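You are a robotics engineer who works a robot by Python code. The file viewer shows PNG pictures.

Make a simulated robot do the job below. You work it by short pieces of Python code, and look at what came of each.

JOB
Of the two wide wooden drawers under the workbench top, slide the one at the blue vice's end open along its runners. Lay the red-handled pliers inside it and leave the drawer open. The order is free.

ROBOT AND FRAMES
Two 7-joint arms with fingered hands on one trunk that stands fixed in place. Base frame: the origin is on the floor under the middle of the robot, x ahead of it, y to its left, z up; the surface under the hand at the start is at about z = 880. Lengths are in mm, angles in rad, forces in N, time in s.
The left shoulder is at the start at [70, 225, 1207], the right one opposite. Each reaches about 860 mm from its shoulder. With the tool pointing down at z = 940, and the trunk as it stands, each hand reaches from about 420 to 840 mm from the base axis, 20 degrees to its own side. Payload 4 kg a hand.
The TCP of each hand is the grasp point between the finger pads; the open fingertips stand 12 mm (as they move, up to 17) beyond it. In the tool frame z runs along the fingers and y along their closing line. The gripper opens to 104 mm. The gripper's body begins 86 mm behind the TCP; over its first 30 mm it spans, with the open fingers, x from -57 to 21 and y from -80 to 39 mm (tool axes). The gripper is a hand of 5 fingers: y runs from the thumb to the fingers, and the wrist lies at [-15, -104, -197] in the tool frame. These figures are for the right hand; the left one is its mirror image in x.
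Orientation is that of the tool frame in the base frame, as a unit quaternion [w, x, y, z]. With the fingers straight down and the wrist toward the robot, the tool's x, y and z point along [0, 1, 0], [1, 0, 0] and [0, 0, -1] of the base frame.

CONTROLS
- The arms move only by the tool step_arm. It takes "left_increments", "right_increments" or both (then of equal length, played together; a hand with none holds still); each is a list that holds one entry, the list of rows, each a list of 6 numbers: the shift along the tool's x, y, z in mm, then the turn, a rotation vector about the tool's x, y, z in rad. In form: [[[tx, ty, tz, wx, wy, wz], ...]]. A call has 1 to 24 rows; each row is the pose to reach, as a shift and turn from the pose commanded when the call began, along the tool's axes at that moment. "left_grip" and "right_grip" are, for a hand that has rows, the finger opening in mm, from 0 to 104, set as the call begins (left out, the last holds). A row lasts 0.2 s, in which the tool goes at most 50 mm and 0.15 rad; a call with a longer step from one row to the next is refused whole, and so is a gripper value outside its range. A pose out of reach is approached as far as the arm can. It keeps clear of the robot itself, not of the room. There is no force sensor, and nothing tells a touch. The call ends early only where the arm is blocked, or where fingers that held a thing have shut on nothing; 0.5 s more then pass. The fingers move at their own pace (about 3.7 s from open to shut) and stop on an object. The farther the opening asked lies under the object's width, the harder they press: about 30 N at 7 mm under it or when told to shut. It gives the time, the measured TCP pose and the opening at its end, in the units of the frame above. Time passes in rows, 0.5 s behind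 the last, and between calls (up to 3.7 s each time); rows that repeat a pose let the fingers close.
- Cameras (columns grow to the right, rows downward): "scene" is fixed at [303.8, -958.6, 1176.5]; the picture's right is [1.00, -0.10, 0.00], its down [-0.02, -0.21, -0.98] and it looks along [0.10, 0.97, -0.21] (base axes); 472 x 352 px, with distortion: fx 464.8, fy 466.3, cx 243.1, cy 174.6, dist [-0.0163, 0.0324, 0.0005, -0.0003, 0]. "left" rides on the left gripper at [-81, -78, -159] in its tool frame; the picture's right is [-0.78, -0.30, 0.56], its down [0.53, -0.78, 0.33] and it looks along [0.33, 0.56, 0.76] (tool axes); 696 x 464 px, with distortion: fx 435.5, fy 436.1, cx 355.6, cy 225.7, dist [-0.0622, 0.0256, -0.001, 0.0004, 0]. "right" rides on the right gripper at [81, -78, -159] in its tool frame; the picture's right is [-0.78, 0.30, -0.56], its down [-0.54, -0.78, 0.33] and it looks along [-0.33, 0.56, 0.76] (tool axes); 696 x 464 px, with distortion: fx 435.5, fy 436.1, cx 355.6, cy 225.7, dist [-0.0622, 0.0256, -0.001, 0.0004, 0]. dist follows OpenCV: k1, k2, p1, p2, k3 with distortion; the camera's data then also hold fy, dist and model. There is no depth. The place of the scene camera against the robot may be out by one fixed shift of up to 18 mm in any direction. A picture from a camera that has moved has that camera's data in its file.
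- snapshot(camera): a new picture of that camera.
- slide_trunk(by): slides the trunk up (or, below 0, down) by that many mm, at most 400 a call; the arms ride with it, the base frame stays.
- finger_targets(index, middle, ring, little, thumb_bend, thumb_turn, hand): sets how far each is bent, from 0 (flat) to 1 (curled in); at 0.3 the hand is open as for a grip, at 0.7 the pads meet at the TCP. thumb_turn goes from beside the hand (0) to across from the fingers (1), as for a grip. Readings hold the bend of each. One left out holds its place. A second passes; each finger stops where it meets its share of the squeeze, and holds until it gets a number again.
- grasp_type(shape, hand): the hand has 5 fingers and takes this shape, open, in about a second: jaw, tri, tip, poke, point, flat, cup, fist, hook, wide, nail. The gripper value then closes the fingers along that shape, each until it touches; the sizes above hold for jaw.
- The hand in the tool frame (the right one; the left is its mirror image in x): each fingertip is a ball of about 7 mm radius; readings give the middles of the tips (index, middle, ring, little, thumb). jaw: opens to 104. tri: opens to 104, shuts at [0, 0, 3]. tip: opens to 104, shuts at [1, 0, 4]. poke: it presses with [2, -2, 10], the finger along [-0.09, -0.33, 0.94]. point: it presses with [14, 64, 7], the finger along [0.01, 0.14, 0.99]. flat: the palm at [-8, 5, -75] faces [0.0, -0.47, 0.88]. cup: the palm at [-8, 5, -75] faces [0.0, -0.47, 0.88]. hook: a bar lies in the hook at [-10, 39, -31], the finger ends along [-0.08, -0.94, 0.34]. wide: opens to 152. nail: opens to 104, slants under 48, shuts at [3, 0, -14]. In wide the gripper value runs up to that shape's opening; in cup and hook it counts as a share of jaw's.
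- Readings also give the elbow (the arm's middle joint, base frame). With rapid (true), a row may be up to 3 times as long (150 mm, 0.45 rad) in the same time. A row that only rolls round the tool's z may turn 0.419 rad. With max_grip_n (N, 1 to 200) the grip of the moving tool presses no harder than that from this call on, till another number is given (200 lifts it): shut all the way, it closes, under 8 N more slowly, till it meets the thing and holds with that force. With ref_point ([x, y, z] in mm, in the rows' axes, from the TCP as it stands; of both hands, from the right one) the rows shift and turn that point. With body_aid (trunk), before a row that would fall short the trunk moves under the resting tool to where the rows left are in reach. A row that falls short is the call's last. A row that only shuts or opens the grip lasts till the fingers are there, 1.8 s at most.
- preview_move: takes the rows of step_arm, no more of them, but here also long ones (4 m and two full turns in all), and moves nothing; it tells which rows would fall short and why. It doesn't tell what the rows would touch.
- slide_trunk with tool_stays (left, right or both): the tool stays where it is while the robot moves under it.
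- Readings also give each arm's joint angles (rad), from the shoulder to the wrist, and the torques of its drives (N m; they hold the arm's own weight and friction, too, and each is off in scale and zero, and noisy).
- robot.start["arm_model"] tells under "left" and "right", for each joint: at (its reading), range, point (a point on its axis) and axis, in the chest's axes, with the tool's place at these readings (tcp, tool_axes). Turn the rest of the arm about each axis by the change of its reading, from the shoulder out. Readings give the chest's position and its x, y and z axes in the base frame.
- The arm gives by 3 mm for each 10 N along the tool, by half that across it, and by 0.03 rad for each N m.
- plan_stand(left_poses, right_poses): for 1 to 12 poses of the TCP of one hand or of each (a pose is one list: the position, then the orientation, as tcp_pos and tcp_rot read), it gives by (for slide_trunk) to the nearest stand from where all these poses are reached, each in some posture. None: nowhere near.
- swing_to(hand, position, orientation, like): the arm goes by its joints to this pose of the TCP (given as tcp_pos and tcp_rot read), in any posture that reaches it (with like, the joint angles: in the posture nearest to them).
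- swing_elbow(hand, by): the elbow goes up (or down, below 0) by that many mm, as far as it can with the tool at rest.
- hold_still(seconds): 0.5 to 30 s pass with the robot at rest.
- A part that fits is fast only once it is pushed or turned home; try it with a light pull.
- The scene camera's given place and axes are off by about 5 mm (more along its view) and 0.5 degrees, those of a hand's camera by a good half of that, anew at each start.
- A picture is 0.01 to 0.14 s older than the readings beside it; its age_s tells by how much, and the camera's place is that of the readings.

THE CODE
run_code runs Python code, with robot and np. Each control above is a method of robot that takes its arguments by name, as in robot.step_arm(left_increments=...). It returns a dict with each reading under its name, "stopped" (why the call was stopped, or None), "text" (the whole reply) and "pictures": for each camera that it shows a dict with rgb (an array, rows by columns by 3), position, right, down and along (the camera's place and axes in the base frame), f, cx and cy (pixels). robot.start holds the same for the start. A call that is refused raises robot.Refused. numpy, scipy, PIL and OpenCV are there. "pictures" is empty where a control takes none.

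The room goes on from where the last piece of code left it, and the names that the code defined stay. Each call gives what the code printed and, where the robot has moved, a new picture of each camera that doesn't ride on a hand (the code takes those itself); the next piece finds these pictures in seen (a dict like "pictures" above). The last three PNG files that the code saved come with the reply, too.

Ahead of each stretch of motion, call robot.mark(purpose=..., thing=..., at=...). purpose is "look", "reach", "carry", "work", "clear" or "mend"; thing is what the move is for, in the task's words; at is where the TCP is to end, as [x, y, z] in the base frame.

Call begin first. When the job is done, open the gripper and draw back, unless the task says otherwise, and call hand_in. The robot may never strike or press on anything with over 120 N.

Request:
begin()

```text
The code runs in /workdir/runs/start0.
time: 0.0
left_tcp_pos: [516.1, 327.0, 1161.8]
left_tcp_rot: [0.0, 0.707, 0.707, 0.0]
left_width: 103.7
left_shape: jaw
left_bend: [0.3, 0.3, 0.3, 0.3, 0.3, 0.97]
left_fingertips: [[-6.2, 57.5, 2.4], [10.7, 59.1, 3.7], [28.1, 60.4, 0.3], [42.8, 57.5, -18.9], [-0.7, -58.8, 2.0]]
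left_joint angles: [1.072, 0.897, -0.339, 1.953, 1.045, -1.934, 0.545]
left_joint torques: [11.44, 5.04, 5.08, 1.96, -0.4, 0.6, -0.21]
left_elbow: [262.8, 478.7, 1121.5]
right_tcp_pos: [581.6, -227.5, 1140.1]
right_tcp_rot: [0.001, 0.707, 0.707, 0.0]
right_width: 103.6
right_shape: jaw
right_bend: [0.3, 0.3, 0.3, 0.3, 0.3, 0.97]
right_fingertips: [[6.0, 58.3, 3.3], [-11.1, 59.0, 3.5], [-27.9, 58.9, -0.1], [-43.4, 57.1, -18.7], [0.5, -59.3, 1.9]]
right_joint angles: [1.223, 0.667, -0.641, 1.805, 0.881, -1.852, 0.675]
right_joint torques: [14.3, 1.2, 4.15, 1.7, -0.42, 0.5, 0.07]
right_elbow: [324.3, -422.5, 1130.2]
trunk travel left (down, up): [-702.0, 238.0]
chest position: [-0.7, -0.3, 1207.4]
chest axes: [[1.0, 0.0, -0.0002], [0.0, 1.0, 0.0], [0.0002, 0.0, 1.0]]
at 0 s; pictures: scene
```

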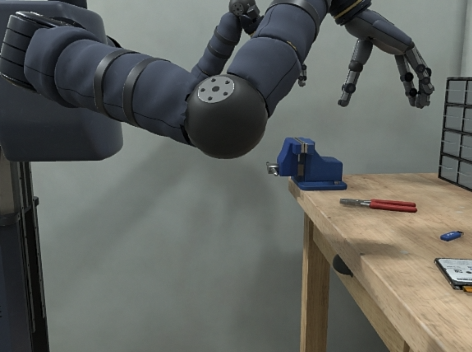

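```python
from PIL import Image
import cv2
print(robot.start.keys())
print(robot.start['arm_model'])
P={}
for c in ['scene','left','right']:
    r=robot.snapshot(camera=c)
    p=r['pictures'][c]
    P[c]=p
    print(c,{k:v for k,v in p.items() if k!='rgb'})
    im=Image.fromarray(p['rgb'])
    im=im.resize((im.width*2,im.height*2),Image.LANCZOS)
    im.save(f'{c}0.png')
```

```text
dict_keys(['stopped', 'text', 'time', 'left_tcp_pos', 'left_tcp_rot', 'left_width', 'left_shape', 'left_bend', 'left_fingertips', 'left_joint angles', 'left_joint torques', 'left_elbow', 'right_tcp_pos', 'right_tcp_rot', 'right_width', 'right_shape', 'right_bend', 'right_fingertips', 'right_joint angles', 'right_joint torques', 'right_elbow', 'trunk travel left (down, up)', 'chest position', 'chest axes', 'pictures', 'arm_model'])
{'left': {'at': [1.07233, 0.89745, -0.33859, 1.95355, 1.04528, -1.93365, 0.54472], 'range': [[-1.15192, 2.96706], [-0.40143, 2.56563], [-2.56563, 2.56563], [0.03491, 2.51327], [-2.86234, 2.86234], [-2.00713, 2.00713], [-3.00197, 3.00197]], 'point': [[69.8, 154.9, 0.1], [69.8, 224.9, 0.1], [124.0, 302.3, -29.4], [264.1, 478.8, -84.2], [321.5, 443.7, -8.6], [411.1, 341.6, 152.6], [444.2, 341.6, 108.7]], 'axis': [[0.0, -1.0, 0.0], [0.4779, 0.0, 0.8784], [-0.5478, -0.7818, 0.298], [0.489, -0.5882, -0.6442], [-0.4251, 0.4842, -0.7648], [-0.4136, -0.8555, -0.3117], [-0.6018, 0.0, 0.7986]], 'slides': [False, False, False, False, False, False, False], 'tcp': [515.6, 326.6, -44.6], 'tool_axes': [[-0.0003, 1.0, -0.0002], [1.0, 0.0003, 0.0], [0.0, -0.0002, -1.0]]}, 'right': {'at': [1.22382, 0.66637, -0.64123, 1.80502, 0.88209, -1.85179, 0.67509], 'range': [[-1.15192, 2.96706], [-0.40143, 2.56563], [-2.56563, 2.56563], [0.03491, 2.51327], [-2.86234, 2.86234], [-2.00713, 2.00713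], [-3.00197, 3.00197]], 'point': [[69.8, -155.1, 0.1], [69.8, -225.1, 0.1], [143.0, -286.3, -26.4], [326.1, -419.6, -75.6], [386.2, -369.9, -11.1], [477.2, -243.2, 130.7], [510.3, -243.2, 86.8]], 'axis': [[0.0, -1.0, 0.0], [-0.3399, 0.0, -0.9405], [0.7393, -0.6181, -0.2672], [-0.2625, -0.63, 0.7309], [0.4317, 0.6008, 0.6728], [0.4995, -0.7803, 0.3763], [0.6019, 0.0002, -0.7986]], 'slides': [False, False, False, False, False, False, False], 'tcp': [581.7, -228.2, -66.5], 'tool_axes': [[-0.0005, 1.0, -0.0001], [1.0, 0.0005, 0.0001], [0.0001, -0.0001, -1.0]]}}
scene {'position': array([ 303.8, -958.6, 1176.5]), 'right': array([ 0.9951, -0.0984,  0.    ]), 'down': array([-0.0203, -0.2055, -0.9785]), 'along': array([ 0.0963,  0.9737, -0.2065]), 'f': 464.8, 'cx': 243.1, 'cy': 174.6, 'fy': 466.3, 'dist': array([-0.0163,  0.0324,  0.0005, -0.0003,  0.    ]), 'model': 'radial', 'age_s': 0.125}
left {'position': array([ 439.2,  246.3, 1322.1]), 'right': array([-0.2965, -0.7768, -0.5555]), 'down': array([-0.7773,  0.5343, -0.3322]), 'along': array([ 0.5549,  0.3333, -0.7622]), 'f': 435.5, 'cx': 355.6, 'cy': 225.7, 'fy': 436.1, 'dist': array([-0.0622,  0.0256, -0.001 ,  0.0004,  0.    ]), 'model': 'radial', 'age_s': 0.14}
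right {'position': array([ 502.7, -147.9, 1299. ]), 'right': array([ 0.2961, -0.7761,  0.5567]), 'down': array([-0.7768, -0.5349, -0.3326]), 'along': array([ 0.5558, -0.3339, -0.7612]), 'f': 435.5, 'cx': 355.6, 'cy': 225.7, 'fy': 436.1, 'dist': array([-0.0622,  0.0256, -0.001 ,  0.0004,  0.    ]), 'model': 'radial', 'age_s': 0.133}
at 0 s; pictures: scene0.png, left0.png, right0.png
```

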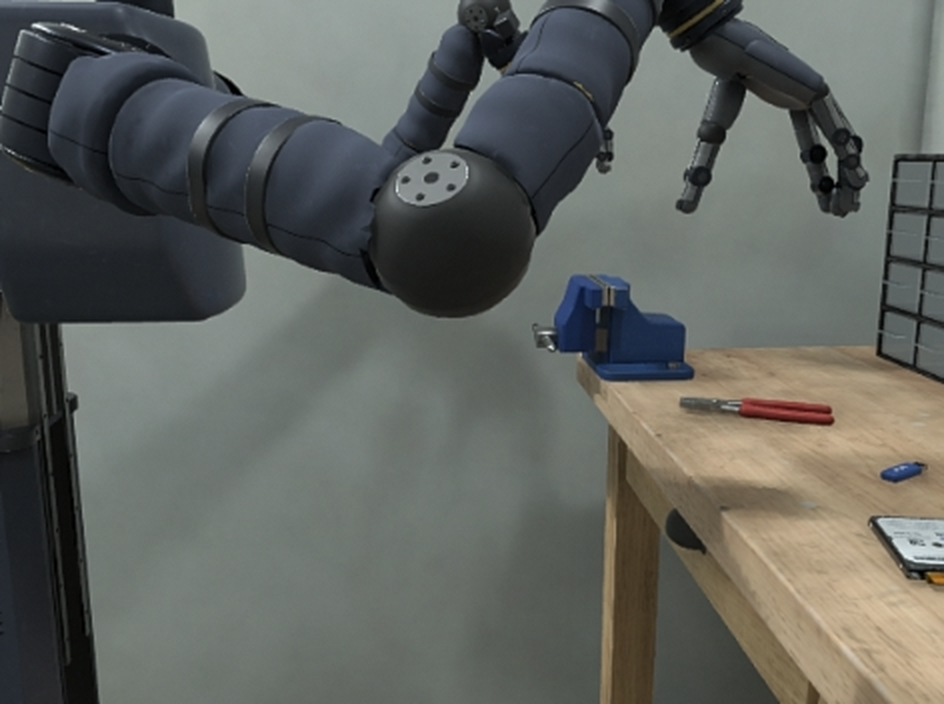

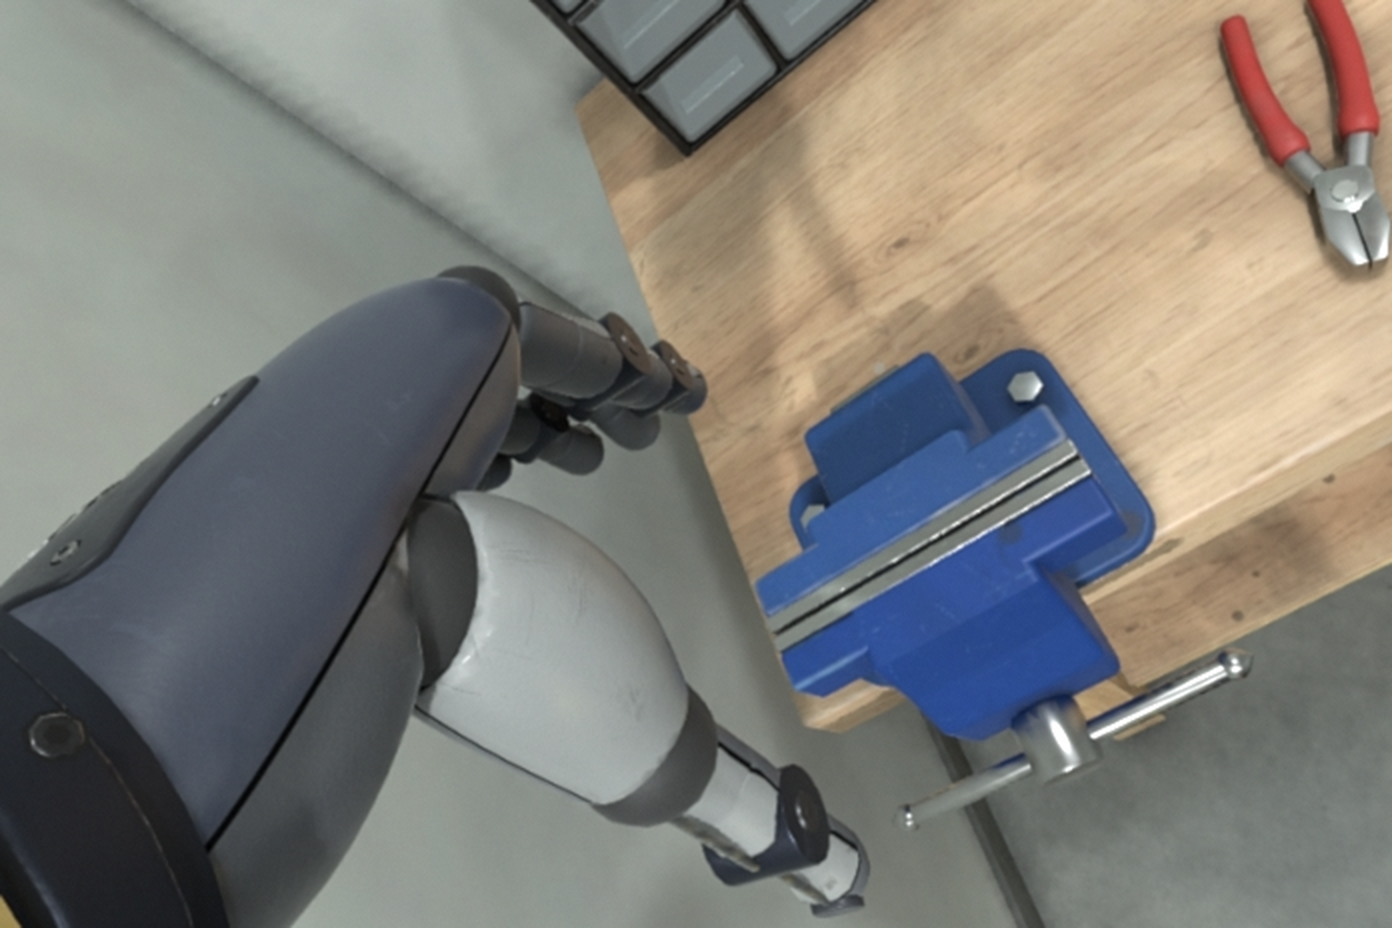

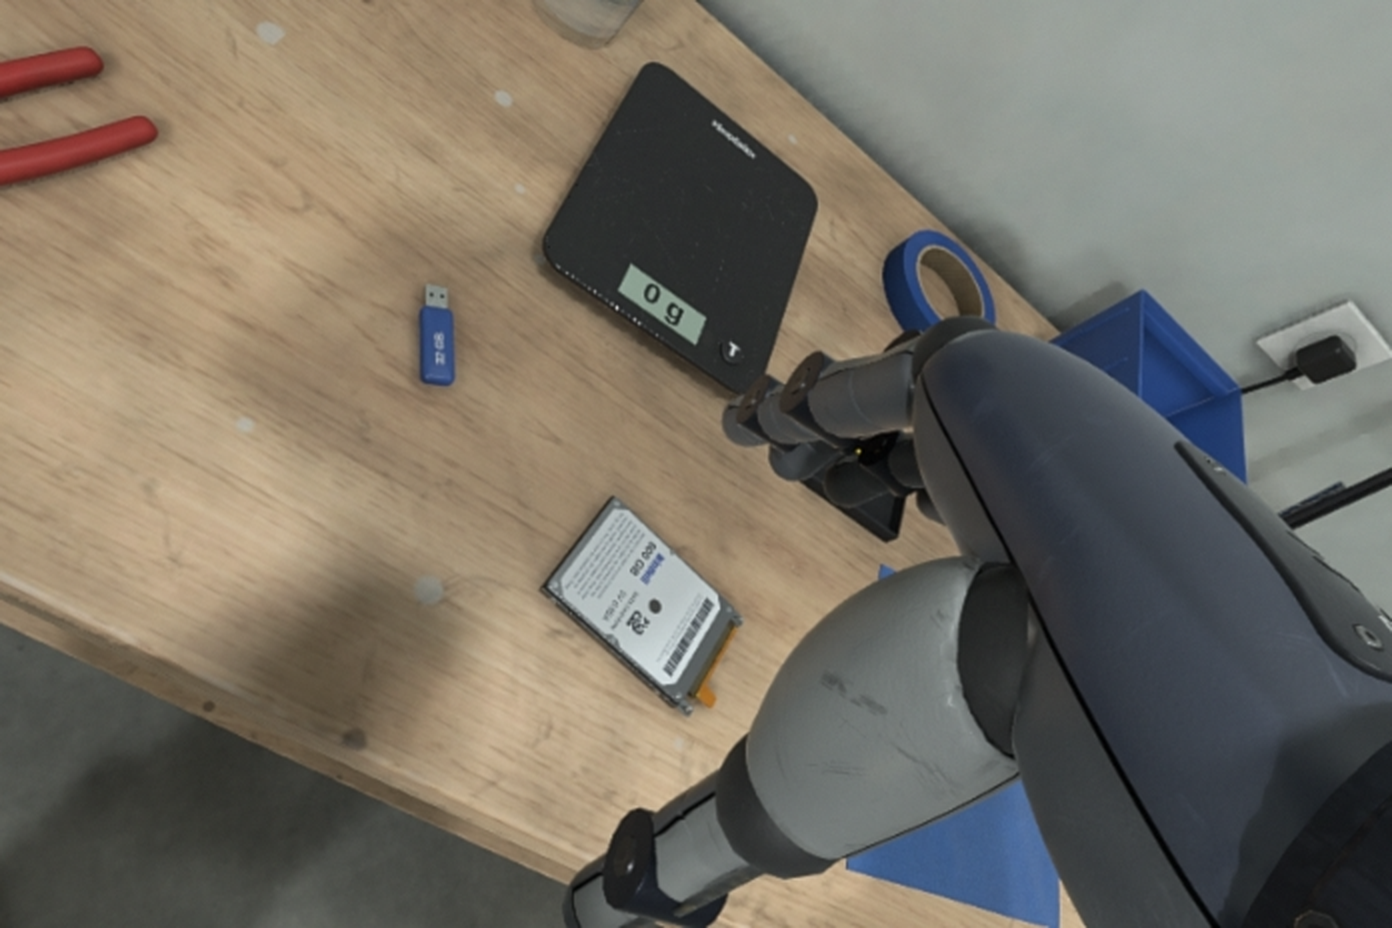

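```python
from scipy.spatial.transform import Rotation as Rot
def K(p): return np.array([[p['f'],0,p['cx']],[0,p['fy'],p['cy']],[0,0,1]])
def Rc(p): return np.array([p['right'],p['down'],p['along']]).T
def ray(p,u,v):
    n=cv2.undistortPoints(np.array([[[u,v]]],float),K(p),np.array(p['dist'])).ravel()
    d=Rc(p)@np.array([n[0],n[1],1]); return np.array(p['position'],float),d/np.linalg.norm(d)
def onplane(p,u,v,val,ax=2):
    o,d=ray(p,u,v); return o+d*(val-o[ax])/d[ax]
def proj(p,X):
    X=np.atleast_2d(np.array(X,float)); c=(X-p['position'])@Rc(p)
    return cv2.projectPoints(c,np.zeros(3),np.zeros(3),K(p),np.array(p['dist']))[0].reshape(-1,2)
def tri(obs):
    A=np.zeros((3,3));b=np.zeros(3);rs=[]
    for p,u,v in obs:
        o,d=ray(p,u,v);M=np.eye(3)-np.outer(d,d);A+=M;b+=M@o;rs.append((o,M))
    X=np.linalg.solve(A,b); return X,[round(float(np.linalg.norm(M@(X-o))),1) for o,M in rs]
def crop(p,box,s,name,gamma=1.0):
    a=p['rgb'].astype(float)/255
    a=(a**gamma*255).astype(np.uint8)
    im=Image.fromarray(a).crop(box); im=im.resize((im.width*s,im.height*s),Image.BICUBIC); im.save(name)
np.set_printoptions(precision=3,suppress=True)
crop(P['scene'],(280,160,440,352),6,'a.png',0.8)
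crop(P['scene'],(320,240,370,290),18,'b.png',0.55)
h=lambda u,v:((u-0.5)/2,(v-0.5)/2)
L,Rr,S=P['left'],P['right'],P['scene']
print('left: bench corner',onplane(L,*h(808,725),880),'edge',onplane(L,*h(1391,410),880),onplane(L,*h(1160,535),880))
print('right: edge',onplane(Rr,*h(0,578),880),onplane(Rr,*h(560,860),880))
print('pliers L tip',onplane(L,*h(1370,264),888),'pivot',onplane(L,*h(1346,189),890),'h1',onplane(L,*h(1233,18),888))
print('pliers R',onplane(Rr,*h(102,62),888),onplane(Rr,*h(157,130),888))
print('scene',onplane(S,*h(681,402),888),onplane(S,*h(832,409),888),onplane(S,*h(834,419),888))
print(tri([(L,*h(1233,18)),(Rr,*h(102,62)),(S,*h(832,409))]))
print(tri([(L,*h(1370,264)),(S,*h(681,402))]))
print('scene edge',onplane(S,*h(579,356),880),onplane(S,*h(882,700),880))
for x in (500,520,540,560): print(x,onplane(S,*h(675,510),x,0),onplane(S,*h(706,552),x,0),onplane(S,*h(627,480),x,0),onplane(S,*h(785,700),x,0))
```

```text
left: bench corner [570.882 444.016 880.   ] edge [570.805 128.961 880.   ] [571.464 237.827 880.   ]
right: edge [564.423 -68.886 880.   ] [ 557.875 -333.495  880.   ]
pliers L tip [631.359  95.616 888.   ] pivot [669.528  79.878 890.   ] h1 [796.828  52.188 888.   ]
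pliers R [787.279  44.814 888.   ] [772.433   7.013 888.   ]
scene [638.58   80.632 888.   ] [803.332  33.26  888.   ] [786.528  -6.57  888.   ]
(array([802.802,  48.405, 880.252]), [0.5, 8.6, 8.4])
(array([638.314,  92.485, 882.953]), [4.4, 4.4])
scene edge [575.094 380.603 880.   ] [ 568.371 -517.626  880.   ]
500 [ 500.    -346.93   926.868] [ 500.    -415.052  925.093] [ 500.    -209.924  900.191] [ 500.    -543.42   900.622]
520 [ 520.    -284.578  901.421] [ 520.    -359.645  899.466] [ 520.    -133.606  872.024] [ 520.    -501.098  872.5  ]
540 [ 540.    -222.227  875.974] [ 540.    -304.237  873.838] [540.    -57.289 843.858] [ 540.    -458.776  844.378]
560 [ 560.    -159.875  850.528] [ 560.   -248.83  848.21] [560.     19.029 815.692] [ 560.    -416.454  816.256]
at 0 s; pictures: a.png, b.png
```

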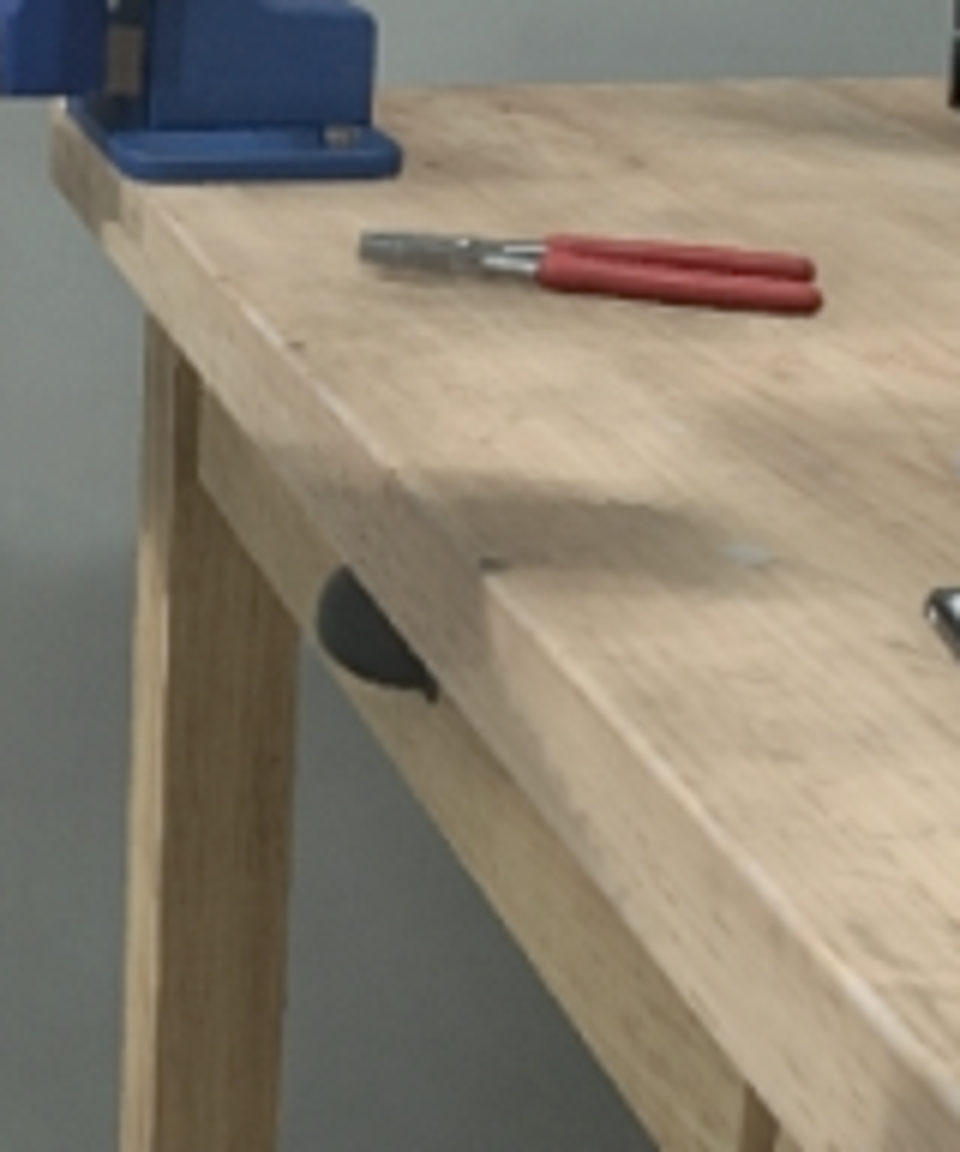

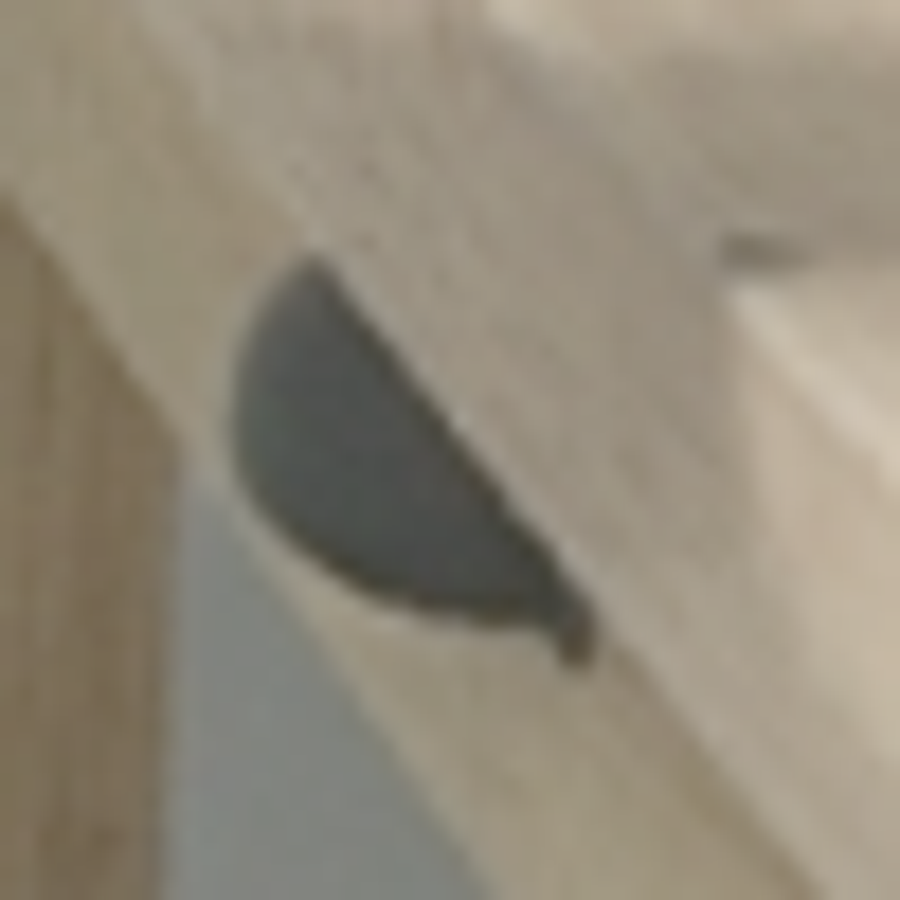

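```python
crop(L,(480,190,696,400),5,'a.png',0.9)
A=lambda u,v:(280+u/6-0.5,160+v/6-0.5)
B=lambda u,v:(320+u/18-0.5,240+v/18-0.5)
print(tri([(L,*h(1135,688)),(S,*A(200,475))]))
for x in (590,600,610,620):
    print(x,'corner',onplane(S,*A(200,475),x,0),'Lcorner',onplane(L,*h(1135,688),x,0),'Lbot',onplane(L,*h(1391,565),x,0),'bot',onplane(S,*A(660,1150),x,0),'near end',onplane(S,*A(745,1090),x,0),'ear',onplane(S,*B(575,660),x,0), 'rim',onplane(S,*B(545,620),x,0))
print('top thickness',onplane(S,*A(52,182),573,0),onplane(S,*A(52,115),573,0),onplane(L,*h(1391,445),571,0))
```

```text
(array([586.006, 290.244, 715.634]), [42.9, 42.9])
590 corner [590.    137.982 774.719] Lcorner [590.    321.397 444.307] Lbot [590.     90.685 431.874] bot [ 590.    -344.032  765.998] near end [ 590.    -386.819  809.069] ear [ 590.    -158.739  805.808] rim [ 590.    -148.855  805.951]
600 corner [600.    176.297 760.68 ] Lcorner [600.    326.377 386.098] Lbot [600.     80.366 372.84 ] bot [ 600.    -322.559  751.655] near end [ 600.    -366.841  796.23 ] ear [ 600.    -130.791  792.856] rim [ 600.    -120.562  793.004]
610 corner [610.    214.612 746.642] Lcorner [610.    331.357 327.889] Lbot [610.     70.046 313.807] bot [ 610.    -301.085  737.311] near end [ 610.    -346.862  783.392] ear [ 610.    -102.844  779.903] rim [610.    -92.269 780.057]
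620 corner [620.    252.927 732.603] Lcorner [620.    336.337 269.679] Lbot [620.     59.727 254.773] bot [ 620.    -279.612  722.968] near end [ 620.    -326.884  770.554] ear [620.    -74.896 766.951] rim [620.    -63.976 767.11 ]
top thickness [573.    382.819 842.397] [573.    386.308 875.994] [571.    126.103 829.67 ]
at 0 s; pictures: a.png
```

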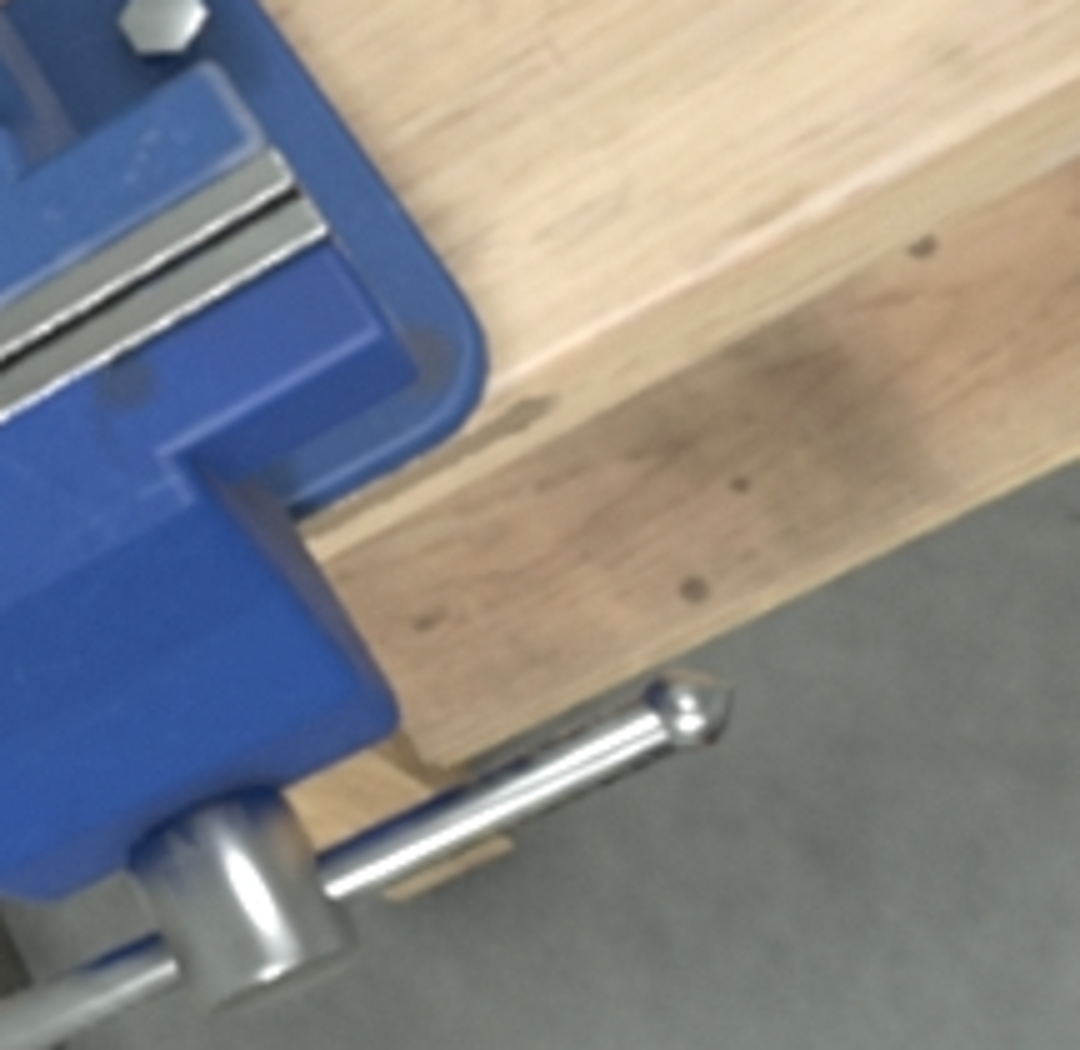

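```python
print('vice hub',tri([(L,*h(1065,765)),(S,*h(535,337))]))
print('vice ball',tri([(L,*h(1237,663)),(S,*h(551,346))]))
print('vice jaw top',tri([(L,*h(1080,455)),(S,*h(607,289))]))
print('chest',onplane(S,*h(245,285),150,1),onplane(S,*h(230,310),-150,1),'column',onplane(S,*h(90,600),60,1),onplane(S,*h(90,600),-60,1))
def q2R(q): return Rot.from_quat([q[1],q[2],q[3],q[0]])
def R2q(R):
    q=R.as_quat(); return [float(q[3]),float(q[0]),float(q[1]),float(q[2])]
R0=Rot.from_matrix(np.array([[0,1,0],[1,0,0],[0,0,-1.]]).T)
cmd={s:(np.array(robot.start[s+'_tcp_pos'],float),R0) for s in('left','right')}
def rows(side,poses,frm=None):
    p0,Rr0=frm or cmd[side]
    return [[*map(float,Rr0.inv().apply(np.array(p)-p0)),*map(float,(Rr0.inv()*R).as_rotvec())] for p,R in poses]
def palmup(a,yaw=0):
    a=np.radians(a); z=np.array([np.cos(a),0,np.sin(a)]);y=np.array([np.sin(a),0,-np.cos(a)])
    return Rot.from_euler('z',yaw,degrees=True)*Rot.from_matrix(np.array([np.cross(y,z),y,z]).T)
WL=np.array([15,-104,-197.]);WR=np.array([-15,-104,-197.])
a=15
ax=np.array([np.cos(np.radians((90-a)/2)),0,-np.sin(np.radians((90-a)/2))])
pA=cmd['left'][0];pB=np.array([470,-15,790.])
def pathL(s):
    R=Rot.from_rotvec(-np.pi*s*ax)*R0
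    c=np.array([440,130,1060.])
    p=(1-s)**2*pA+2*s*(1-s)*c+s*s*pB
    return p,R
print((pathL(1)[1]*palmup(a).inv()).magnitude())
for s in np.linspace(0,1,9):
    p,R=pathL(s);print(round(s,2),p,'wrist',p+R.apply(WL),'cam',p+R.apply([-81,-78,-159]),'fing',p+R.apply([0,74,-20]))
poses=[pathL(s) for s in np.linspace(0,1,13)[1:]]
poses[-1]=pathL(0.999)
RB=poses[-1][1]
poses+=[(np.array(p),RB) for p in([560,-20,765],[610,-20,765],[610,-20,800],[550,-20,800],[500,-20,800],[450,-20,800],[400,-20,800],[350,-20,800],[300,-20,800],[300,-20,760])]
r=robot.preview_move(left_increments=[rows('left',poses)])
print(r['text'])
```

```text
vice hub (array([495.859, 320.826, 921.806]), [3.2, 3.2])
vice ball (array([503.914, 241.201, 924.72 ]), [4.7, 4.7])
vice jaw top (array([580.584, 246.89 , 998.548]), [3.6, 3.6])
chest [ 127.447  150.    1024.998] [ 161.358 -150.    1044.543] column [-50.791  60.    678.73 ] [ -9.017 -60.    737.372]
1.8410966031475743e-16
0.0 [ 516.1  327.  1161.8] wrist [ 412.1  342.  1358.8] cam [ 438.1  246.  1320.8] fing [ 590.1  327.  1181.8]
0.12 [ 498.733  278.562 1133.722] wrist [ 386.93   328.002 1320.553] cam [ 435.958  233.83  1312.563] fing [ 569.91   301.874 1150.043]
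0.25 [ 484.681  231.75  1100.387] wrist [ 357.646  308.103 1267.367] cam [ 427.523  230.095 1286.549] fing [ 547.82   274.824 1106.233]
0.38 [ 473.945  186.562 1061.797] wrist [ 326.567  278.205 1202.266] cam [ 411.941  228.237 1241.643] fing [ 525.053  242.841 1051.964]
0.5 [ 466.525  143.    1017.95 ] wrist [ 296.791  235.979 1129.284] cam [ 389.95   221.66  1178.807] fing [503.442 203.915 989.623]
0.62 [462.42  101.062 968.847] wrist [ 271.721  181.224 1052.858] cam [ 363.767  204.732 1100.931] fing [485.146 157.341 922.025]
0.75 [461.631  60.75  914.487] wrist [254.548 115.89  977.147] cam [ 336.754  173.647 1012.395] fing [472.327 103.824 851.987]
0.88 [464.158  22.062 854.872] wrist [247.767  43.786 905.402] cam [312.903 126.999 918.404] fing [466.815  45.374 781.896]
1.0 [470. -15. 790.] wrist [252.795 -30.    839.469] cam [296.23  66.   824.19] fing [469.834 -15.    713.345]
left hand would fall short: row 11, 12, 13, 14, 15, 16, 17, 18, 19, 20, 21, 22 (row 11: the arm would meet the robot's body; short by 48.0 mm and 0.279 rad; another posture of the arm reaches the last pose; with body_aid the robot looks for a place from which the rows are in reach)
left fingertips at the last pose, as now bent (base frame): [[318.0, -14.0, 706.0], [319.0, -31.0, 705.0], [315.0, -48.0, 703.0], [296.0, -63.0, 701.0], [286.0, -21.0, 818.0]]
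at 0 s; pictures: scene
```

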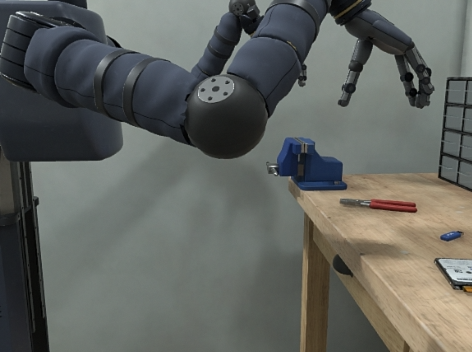

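```python
from scipy.optimize import least_squares
AM=robot.start['arm_model']
def fk(side,q,chest=np.array([-0.7,-0.3,1207.4])):
    m=AM[side];R=np.eye(3);t=np.zeros(3);pts=[]
    for i in range(7):
        pt=np.array(m['point'][i]);a_=np.array(m['axis'][i]);a_=a_/np.linalg.norm(a_)
        pts.append(R@pt+t+chest)
        Ri=Rot.from_rotvec(a_*(q[i]-m['at'][i])).as_matrix()
        t=t+R@(pt-Ri@pt);R=R@Ri
    return R@np.array(m['tcp'])+t+chest,Rot.from_matrix(R@np.array(m['tool_axes']).T),pts
def ik(side,p,R,q0,chest=np.array([-0.7,-0.3,1207.4]),elb=None,w=0.02):
    rg=np.array(AM[side]['range'])
    def f(q):
        pp,RR,pts=fk(side,q,chest)
        e=[pp-p,200*(RR*R.inv()).as_rotvec(),1.0*(q-q0)]
        if elb is not None:e.append(w*(pts[3]-elb))
        return np.concatenate(e)
    s=least_squares(f,np.clip(q0,rg[:,0]+1e-3,rg[:,1]-1e-3),bounds=(rg[:,0],rg[:,1]))
    return s.x,np.linalg.norm(s.fun[:6])
q=np.array(AM['left']['at'])
for p,R in poses:
    q,e=ik('left',p,R,q);print(p.round(),q.round(2),round(e,1),'elbow',fk('left',q)[2][3].round(),'wrist',fk('left',q)[2][5].round())
for side in('left','right'):
  for a_ in(0,15):
    for xe in (450,400,350,300):
        ps=[[x,-20,790,*R2q(palmup(a_))] for x in(615,500,xe)]
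        r=robot.plan_stand(**{side+'_poses':ps});print(side,a_,xe,r['text'][:200])
```

```text
[ 504.  295. 1144.] [ 0.94  0.86 -0.24  2.05  1.05 -1.92  0.83] 0.0 elbow [ 257.  472. 1094.] wrist [ 395.  333. 1335.]
[ 494.  263. 1123.] [ 0.79  0.81 -0.14  2.16  1.03 -1.9   1.1 ] 0.0 elbow [ 247.  461. 1059.] wrist [ 377.  322. 1305.]
[ 485.  232. 1100.] [ 0.62  0.72 -0.06  2.27  0.95 -1.86  1.35] 0.0 elbow [ 231.  442. 1017.] wrist [ 357.  308. 1268.]
[ 477.  201. 1075.] [ 0.45  0.61 -0.02  2.38  0.82 -1.8   1.56] 0.0 elbow [205. 413. 973.] wrist [ 336.  289. 1225.]
[ 471.  172. 1048.] [ 0.27  0.47 -0.03  2.46  0.63 -1.7   1.73] 0.0 elbow [166. 375. 929.] wrist [ 316.  265. 1179.]
[ 467.  143. 1018.] [ 0.08  0.32 -0.08  2.5   0.4  -1.54  1.88] 0.0 elbow [113. 325. 896.] wrist [ 296.  236. 1130.]
[463. 115. 986.] [-0.12  0.14 -0.17  2.48  0.17 -1.32  2.  ] 0.0 elbow [ 49. 267. 880.] wrist [ 279.  201. 1079.]
[462.  87. 951.] [-0.3  -0.05 -0.24  2.39 -0.01 -1.04  2.12] 0.0 elbow [ -9. 203. 887.] wrist [ 265.  160. 1028.]
[462.  61. 914.] [-0.44 -0.25 -0.27  2.24 -0.13 -0.74  2.23] 0.0 elbow [-49. 137. 911.] wrist [254. 116. 978.]
[463.  35. 875.] [-0.51 -0.4  -0.28  2.05 -0.27 -0.46  2.46] 0.0 elbow [-61.  91. 935.] wrist [248.  68. 929.]
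[466.  10. 834.] [-0.48 -0.4  -0.3   1.86 -0.56 -0.3   3.  ] 11.1 elbow [-53.  90. 931.] wrist [249.  34. 885.]
[470. -15. 791.] [-0.43 -0.4  -0.24  1.67 -0.3  -0.12  3.  ] 41.6 elbow [-39.  91. 925.] wrist [252.  28. 834.]
[560 -20 765] [-0.11 -0.4  -0.12  1.36 -0.24 -0.1   3.  ] 44.3 elbow [ 55.  93. 904.] wrist [342.  27. 807.]
[610 -20 765] [ 0.06 -0.4  -0.06  1.2  -0.23 -0.09  3.  ] 44.7 elbow [106.  95. 906.] wrist [393.  27. 807.]
[610 -20 800] [ 0.02 -0.4  -0.11  1.34 -0.23 -0.21  3.  ] 46.1 elbow [ 96.  94. 905.] wrist [393.  29. 842.]
[550 -20 800] [-0.18 -0.4  -0.18  1.52 -0.26 -0.21  3.  ] 45.4 elbow [ 35.  92. 906.] wrist [332.  28. 842.]
[500 -20 800] [-0.34 -0.4  -0.23  1.64 -0.29 -0.18  3.  ] 44.4 elbow [-13.  92. 916.] wrist [282.  27. 843.]
[450 -20 800] [-0.5  -0.4  -0.27  1.73 -0.31 -0.12  3.  ] 43.1 elbow [-58.  91. 933.] wrist [232.  25. 843.]
[400 -20 800] [-0.66 -0.4  -0.31  1.8  -0.34 -0.04  3.  ] 41.6 elbow [-100.   90.  957.] wrist [181.  23. 844.]
[350 -20 800] [-0.75 -0.4  -0.49  1.73  1.02  0.37  1.61] 0.1 elbow [-124.   87.  977.] wrist [132. -35. 850.]
[300 -20 800] [-0.84 -0.29 -0.58  1.75  0.97  0.49  1.71] 0.0 elbow [-152.  118.  985.] wrist [ 82. -35. 850.]
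[300 -20 760] [-0.74 -0.25 -0.58  1.6   0.96  0.57  1.82] 0.0 elbow [-131.  132.  961.] wrist [ 82. -35. 810.]
left 0 450 by: -100.0
left 0 400 by: -100.0
left 0 350 by: 0.0
left 0 300 by: 0.0
left 15 450 by: -100.0
left 15 400 by: -100.0
left 15 350 by: -100.0
left 15 300 by: -100.0
right 0 450 by: 0.0
right 0 400 by: 0.0
right 0 350 by: 0.0
right 0 300 by: 0.0
right 15 450 by: -100.0
right 15 400 by: -100.0
right 15 350 by: -100.0
right 15 300 by: -100.0
at 0 s; pictures: scene
```

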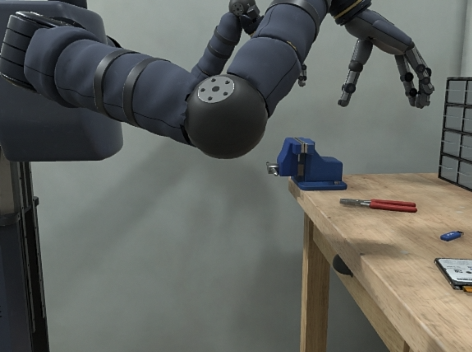

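```python
C0=np.array([-0.7,-0.3,1207.4])
def elbow_at(side,w,sw,chest):
    sg=1 if side=='left' else -1
    s=chest+np.array([69.8,225*sg,0]);d=w-s;D=np.linalg.norm(d);u=d/D
    l1,l2=330.6,310.7;a_=(l1*l1-l2*l2+D*D)/(2*D);r=np.sqrt(max(l1*l1-a_*a_,0))
    e1=np.array([0,sg,0.]);e1=e1-u*(e1@u);e1/=np.linalg.norm(e1)
    e2=np.cross(u,e1)*-sg
    return s+a_*u+r*(np.cos(sw)*e1+np.sin(sw)*e2)
for dz in(0,-100):
  ch=C0+[0,0,dz]
  for sw in (0,30,60):
    q=np.array([0.3,0.5,-1,1.6,1,0.8,1.2])
    for x in(615,470,400,330):
        R=palmup(15);p=np.array([x,-20,790.]);w=p+R.apply(WL);el=elbow_at('left',w,np.radians(sw),ch)
        q,e=ik('left',p,R,q,ch,el,0.1)
        print(dz,sw,x,q.round(2),round(e,1),fk('left',q,ch)[2][3].round(),w.round())
```

```text
0 0 615 [ 0.72  0.08 -1.56  1.16  2.63  1.14  1.8 ] 0.0 [288. 230. 960.] [398. -35. 839.]
0 0 470 [ 0.46  0.18 -1.57  1.55  2.41  1.42  1.71] 0.0 [216. 264. 914.] [253. -35. 839.]
0 0 400 [ 0.3   0.2  -1.57  1.65  2.25  1.5   1.67] 0.0 [166. 270. 895.] [183. -35. 839.]
0 0 330 [ 0.12  0.21 -1.57  1.7   2.07  1.54  1.64] 0.0 [108. 273. 883.] [113. -35. 839.]
0 30 615 [ 0.46  0.01 -1.11  1.16  2.33  0.96  1.53] 0.0 [223. 211. 915.] [398. -35. 839.]
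0 30 470 [ 0.12  0.1  -1.13  1.55  2.11  1.13  1.46] 0.0 [116. 241. 881.] [253. -35. 839.]
0 30 400 [-0.07  0.12 -1.14  1.65  1.95  1.16  1.46] 0.0 [ 55. 246. 878.] [183. -35. 839.]
0 30 330 [-0.26  0.13 -1.15  1.7   1.77  1.16  1.5 ] 0.0 [ -7. 248. 887.] [113. -35. 839.]
0 60 615 [ 0.24 -0.16 -0.68  1.16  2.05  0.72  1.3 ] 0.0 [162. 160. 897.] [398. -35. 839.]
0 60 470 [-0.17 -0.11 -0.74  1.55  1.85  0.78  1.28] 0.0 [ 29. 176. 883.] [253. -35. 839.]
0 60 400 [-0.37 -0.1  -0.77  1.65  1.67  0.77  1.35] 0.0 [-35. 179. 897.] [183. -35. 839.]
0 60 330 [-0.57 -0.09 -0.78  1.7   1.44  0.75  1.48] 0.0 [-95. 180. 924.] [113. -35. 839.]
-100 0 615 [ 0.88  0.17 -1.57  1.49  2.83  1.33  1.64] 0.0 [323. 261. 899.] [398. -35. 839.]
-100 0 470 [ 0.6   0.22 -1.57  1.86  2.55  1.63  1.53] 0.0 [254. 276. 838.] [253. -35. 839.]
-100 0 400 [ 0.4   0.21 -1.57  1.96  2.35  1.7   1.44] 0.0 [197. 274. 807.] [183. -35. 839.]
-100 0 330 [ 0.16  0.2  -1.57  2.02  2.1   1.7   1.36] 0.0 [122. 271. 784.] [113. -35. 839.]
-100 30 615 [ 0.55  0.09 -1.13  1.49  2.56  1.18  1.3 ] 0.0 [248. 237. 830.] [398. -35. 839.]
-100 30 470 [ 0.2   0.13 -1.17  1.86  2.28  1.34  1.21] 0.0 [142. 250. 786.] [253. -35. 839.]
-100 30 400 [-0.02  0.13 -1.19  1.96  2.08  1.34  1.18] 0.0 [ 71. 248. 778.] [183. -35. 839.]
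-100 30 330 [-0.26  0.12 -1.2   2.02  1.85  1.28  1.18] 0.0 [-10. 246. 787.] [113. -35. 839.]
-100 60 615 [ 0.28 -0.11 -0.73  1.49  2.34  0.94  0.98] 0.0 [172. 175. 797.] [398. -35. 839.]
-100 60 470 [-0.14 -0.09 -0.83  1.86  2.09  0.99  0.94] 0.0 [ 37. 181. 781.] [253. -35. 839.]
-100 60 400 [-0.38 -0.09 -0.87  1.96  1.89  0.93  0.98] 0.0 [-39. 179. 798.] [183. -35. 839.]
-100 60 330 [-0.63 -0.1  -0.89  2.02  1.64  0.83  1.09] 0.0 [-114.  177.  837.] [113. -35. 839.]
at 0 s; pictures: none, as the robot has not moved
```

```python
def pathL(s):
    R=Rot.from_rotvec(np.pi*s*ax)*R0
    c=np.array([440,170,1040.])
    p=(1-s)**2*pA+2*s*(1-s)*c+s*s*pB
    return p,R
poses=[pathL(s) for s in np.linspace(0,0.999,13)[1:]]
RB=poses[-1][1]
poses+=[(np.array(p),RB) for p in([560,-20,765],[610,-20,765],[610,-20,800],[550,-20,800],[500,-20,800],[450,-20,800],[400,-20,800],[350,-20,800],[300,-20,800],[300,-20,760])]
r=robot.preview_move(left_increments=[rows('left',poses)])
print(r['text'])
q=np.array(AM['left']['at'])
for p,R in poses:
    q,e=ik('left',p,R,q);print(p.round(),q.round(2),round(e,1),'elbow',fk('left',q)[2][3].round(),'wrist',fk('left',q)[2][5].round(),'cam',(p+R.apply([-81,-78,-159])).round())
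print('joint-linear')
q1,e=ik('left',pB,palmup(15),np.array([0.46,0.18,-1.57,1.55,2.41-np.pi,-1.42,1.71-np.pi]))
q0=np.array(AM['left']['at'])
for s in np.linspace(0,1,11):
    p,R,pts=fk('left',q0+(q1-q0)*s);print(p.round(),'z',R.apply([0,0,1]).round(2),'y',R.apply([0,1,0]).round(2),pts[3].round(),pts[5].round())
```

```text
every row is in reach
left fingertips at the last pose, as now bent (base frame): [[318.0, -15.0, 706.0], [319.0, -32.0, 705.0], [315.0, -49.0, 703.0], [296.0, -64.0, 701.0], [286.0, -20.0, 818.0]]
[ 504.  301. 1141.] [ 1.09  0.87 -0.46  2.07  0.98 -1.95  0.44] 0.0 elbow [ 271.  472. 1121.] wrist [ 400.  291. 1338.] cam [ 412.  202. 1281.]
[ 494.  274. 1118.] [ 1.11  0.83 -0.61  2.17  0.88 -1.98  0.35] 0.0 elbow [ 282.  461. 1119.] wrist [ 386.  241. 1311.] cam [ 385.  164. 1236.]
[ 485.  247. 1093.] [ 1.13  0.78 -0.8   2.26  0.77 -2.01  0.26] 0.0 elbow [ 296.  447. 1117.] wrist [ 370.  192. 1277.] cam [ 358.  134. 1188.]
[ 477.  219. 1066.] [ 1.2   0.74 -1.05  2.31  0.66 -2.01  0.2 ] 0.0 elbow [ 312.  433. 1124.] wrist [ 352.  146. 1237.] cam [ 333.  111. 1139.]
[ 471.  191. 1038.] [ 1.28  0.66 -1.33  2.33  0.55 -2.01  0.15] 0.0 elbow [ 332.  411. 1133.] wrist [ 334.  106. 1192.] cam [ 310.   94. 1089.]
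[ 467.  163. 1008.] [ 1.34  0.54 -1.59  2.3   0.44 -2.01  0.1 ] 0.0 elbow [ 354.  379. 1139.] wrist [ 315.   70. 1144.] cam [ 291.   84. 1041.]
[463. 135. 976.] [ 1.35  0.41 -1.8   2.24  0.34 -2.01  0.02] 0.0 elbow [ 370.  340. 1135.] wrist [ 297.   41. 1092.] cam [278.  79. 995.]
[462. 105. 943.] [ 1.34  0.28 -1.97  2.15  0.26 -1.99 -0.08] 0.0 elbow [ 380.  299. 1125.] wrist [ 281.   17. 1040.] cam [269.  78. 952.]
[462.  76. 907.] [ 1.31  0.15 -2.13  2.03  0.2  -1.95 -0.2 ] 0.0 elbow [ 384.  259. 1113.] wrist [267.  -0. 987.] cam [267.  77. 914.]
[463.  46. 870.] [ 1.28  0.03 -2.27  1.89  0.17 -1.89 -0.32] 0.0 elbow [ 382.  220. 1100.] wrist [258. -13. 936.] cam [271.  77. 881.]
[466.  16. 831.] [ 1.23 -0.08 -2.39  1.74  0.15 -1.8  -0.46] 0.0 elbow [ 373.  184. 1084.] wrist [253. -23. 887.] cam [281.  74. 851.]
[470. -15. 790.] [ 1.17 -0.18 -2.51  1.56  0.14 -1.68 -0.62] 0.0 elbow [ 360.  153. 1067.] wrist [252. -30. 840.] cam [296.  66. 824.]
[560 -20 765] [ 1.15 -0.19 -2.52  1.24  0.14 -1.38 -0.66] 0.0 elbow [ 357.  152. 1063.] wrist [342. -35. 815.] cam [386.  61. 799.]
[610 -20 765] [ 1.15 -0.2  -2.51  1.07  0.15 -1.22 -0.69] 0.0 elbow [ 356.  149. 1063.] wrist [392. -35. 815.] cam [436.  61. 799.]
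[610 -20 800] [ 1.26 -0.17 -2.48  1.22  0.18 -1.27 -0.71] 0.0 elbow [ 372.  158. 1092.] wrist [392. -35. 850.] cam [436.  61. 834.]
[550 -20 800] [ 1.25 -0.17 -2.49  1.4   0.17 -1.46 -0.67] 0.0 elbow [ 371.  158. 1090.] wrist [332. -35. 850.] cam [376.  61. 834.]
[500 -20 800] [ 1.22 -0.18 -2.49  1.52  0.16 -1.61 -0.64] 0.0 elbow [ 367.  154. 1081.] wrist [282. -35. 850.] cam [326.  61. 834.]
[450 -20 800] [ 1.17 -0.2  -2.51  1.62  0.16 -1.75 -0.62] 0.0 elbow [ 359.  146. 1068.] wrist [232. -35. 850.] cam [276.  61. 834.]
[400 -20 800] [ 1.11 -0.24 -2.52  1.68  0.15 -1.88 -0.59] 0.0 elbow [ 346.  136. 1051.] wrist [182. -35. 850.] cam [226.  61. 834.]
[350 -20 800] [ 1.04 -0.3  -2.57  1.73  0.18 -2.01 -0.54] 0.5 elbow [ 330.  117. 1035.] wrist [133. -35. 850.] cam [176.  61. 834.]
[300 -20 800] [ 1.03 -0.35 -2.57  1.79  0.27 -2.01 -0.49] 26.9 elbow [ 323.  102. 1035.] wrist [102. -39. 867.] cam [126.  61. 834.]
[300 -20 760] [ 0.65 -0.07 -2.34  1.6  -0.36 -2.01 -0.9 ] 0.0 elbow [257. 187. 938.] wrist [ 83. -35. 810.] cam [126.  61. 794.]
joint-linear
[ 515.  326. 1163.] z [ 0. -0. -1.] y [ 1.  0. -0.] [ 263.  478. 1123.] [ 410.  341. 1360.]
[ 543.  321. 1103.] z [-0.04  0.2  -0.98] y [ 0.99 -0.12 -0.06] [ 273.  462. 1101.] [ 449.  308. 1306.]
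[ 562.  313. 1044.] z [-0.05  0.4  -0.91] y [ 0.96 -0.24 -0.16] [ 280.  443. 1077.] [ 476.  271. 1247.]
[574. 302. 989.] z [-0.01  0.6  -0.8 ] y [ 0.89 -0.36 -0.28] [ 283.  424. 1053.] [ 489.  232. 1184.]
[579. 285. 940.] z [ 0.09  0.76 -0.65] y [ 0.79 -0.45 -0.42] [ 283.  404. 1030.] [ 489.  190. 1121.]
[580. 261. 897.] z [ 0.24  0.85 -0.47] y [ 0.65 -0.5  -0.57] [ 279.  382. 1007.] [ 476.  148. 1059.]
[576. 227. 862.] z [ 0.43  0.86 -0.28] y [ 0.5  -0.49 -0.71] [272. 360. 985.] [ 450.  106. 1002.]
[565. 182. 833.] z [ 0.63  0.77 -0.11] y [ 0.36 -0.42 -0.83] [262. 338. 964.] [413.  67. 950.]
[546. 125. 812.] z [0.81 0.58 0.04] y [ 0.26 -0.29 -0.92] [249. 315. 945.] [366.  30. 905.]
[515.  58. 797.] z [0.94 0.31 0.17] y [ 0.22 -0.14 -0.96] [233. 292. 929.] [312.  -2. 868.]
[470. -15. 790.] z [0.97 0.   0.26] y [ 0.26  0.   -0.97] [216. 269. 914.] [252. -30. 840.]
at 0 s; pictures: scene
```

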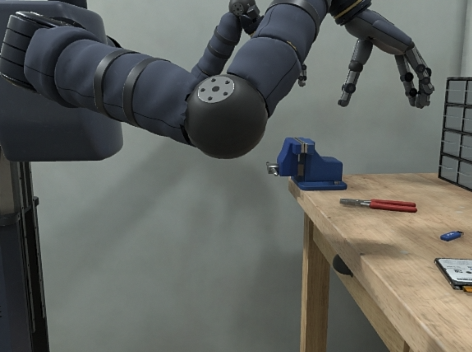

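```python
robot.mark(purpose='reach',thing="handle of the drawer at the blue vice's end",at=[470,-15,790])
r=robot.grasp_type(shape='hook',hand='left')
print(r['text'])
def snap(c,name=None,s=2,gamma=1.0):
    p=robot.snapshot(camera=c)['pictures'][c]
    if name: crop(p,(0,0,p['rgb'].shape[1],p['rgb'].shape[0]),s,name,gamma)
    return p
L1=snap('left','a.png')
```

```text
time: 1.6
left_tcp_pos: [516.1, 327.0, 1161.8]
left_tcp_rot: [0.0, 0.707, 0.707, 0.0]
left_width: 40.2
left_shape: hook
left_bend: [0.58, 0.51, 0.54, 0.62, 0.77, 0.14]
left_fingertips: [[-7.5, 33.8, -16.1], [10.4, 38.6, -10.2], [27.7, 33.7, -12.3], [46.7, 24.9, -26.6], [-48.5, 48.8, -42.2]]
left_joint angles: [1.072, 0.897, -0.339, 1.953, 1.045, -1.934, 0.545]
left_joint torques: [11.88, 5.06, 5.09, 1.8, -0.38, 0.66, -0.22]
left_elbow: [262.8, 478.7, 1121.5]
right_tcp_pos: [581.6, -227.5, 1140.2]
right_tcp_rot: [0.001, 0.707, 0.707, 0.0]
right_width: 103.6
right_shape: jaw
right_bend: [0.3, 0.3, 0.3, 0.3, 0.3, 0.97]
right_fingertips: [[6.0, 58.3, 3.3], [-11.1, 59.0, 3.5], [-27.9, 58.9, -0.1], [-43.4, 57.1, -18.7], [0.5, -59.3, 1.9]]
right_joint angles: [1.223, 0.667, -0.641, 1.805, 0.881, -1.852, 0.675]
right_joint torques: [14.79, 1.17, 4.32, 1.45, -0.4, 0.53, 0.06]
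right_elbow: [324.3, -422.5, 1130.2]
trunk travel left (down, up): [-702.0, 238.0]
chest position: [-0.7, -0.3, 1207.4]
chest axes: [[1.0, 0.0, -0.0001], [0.0, 1.0, -0.0001], [0.0001, 0.0001, 1.0]]
at 2 s; pictures: scene, a.png
```

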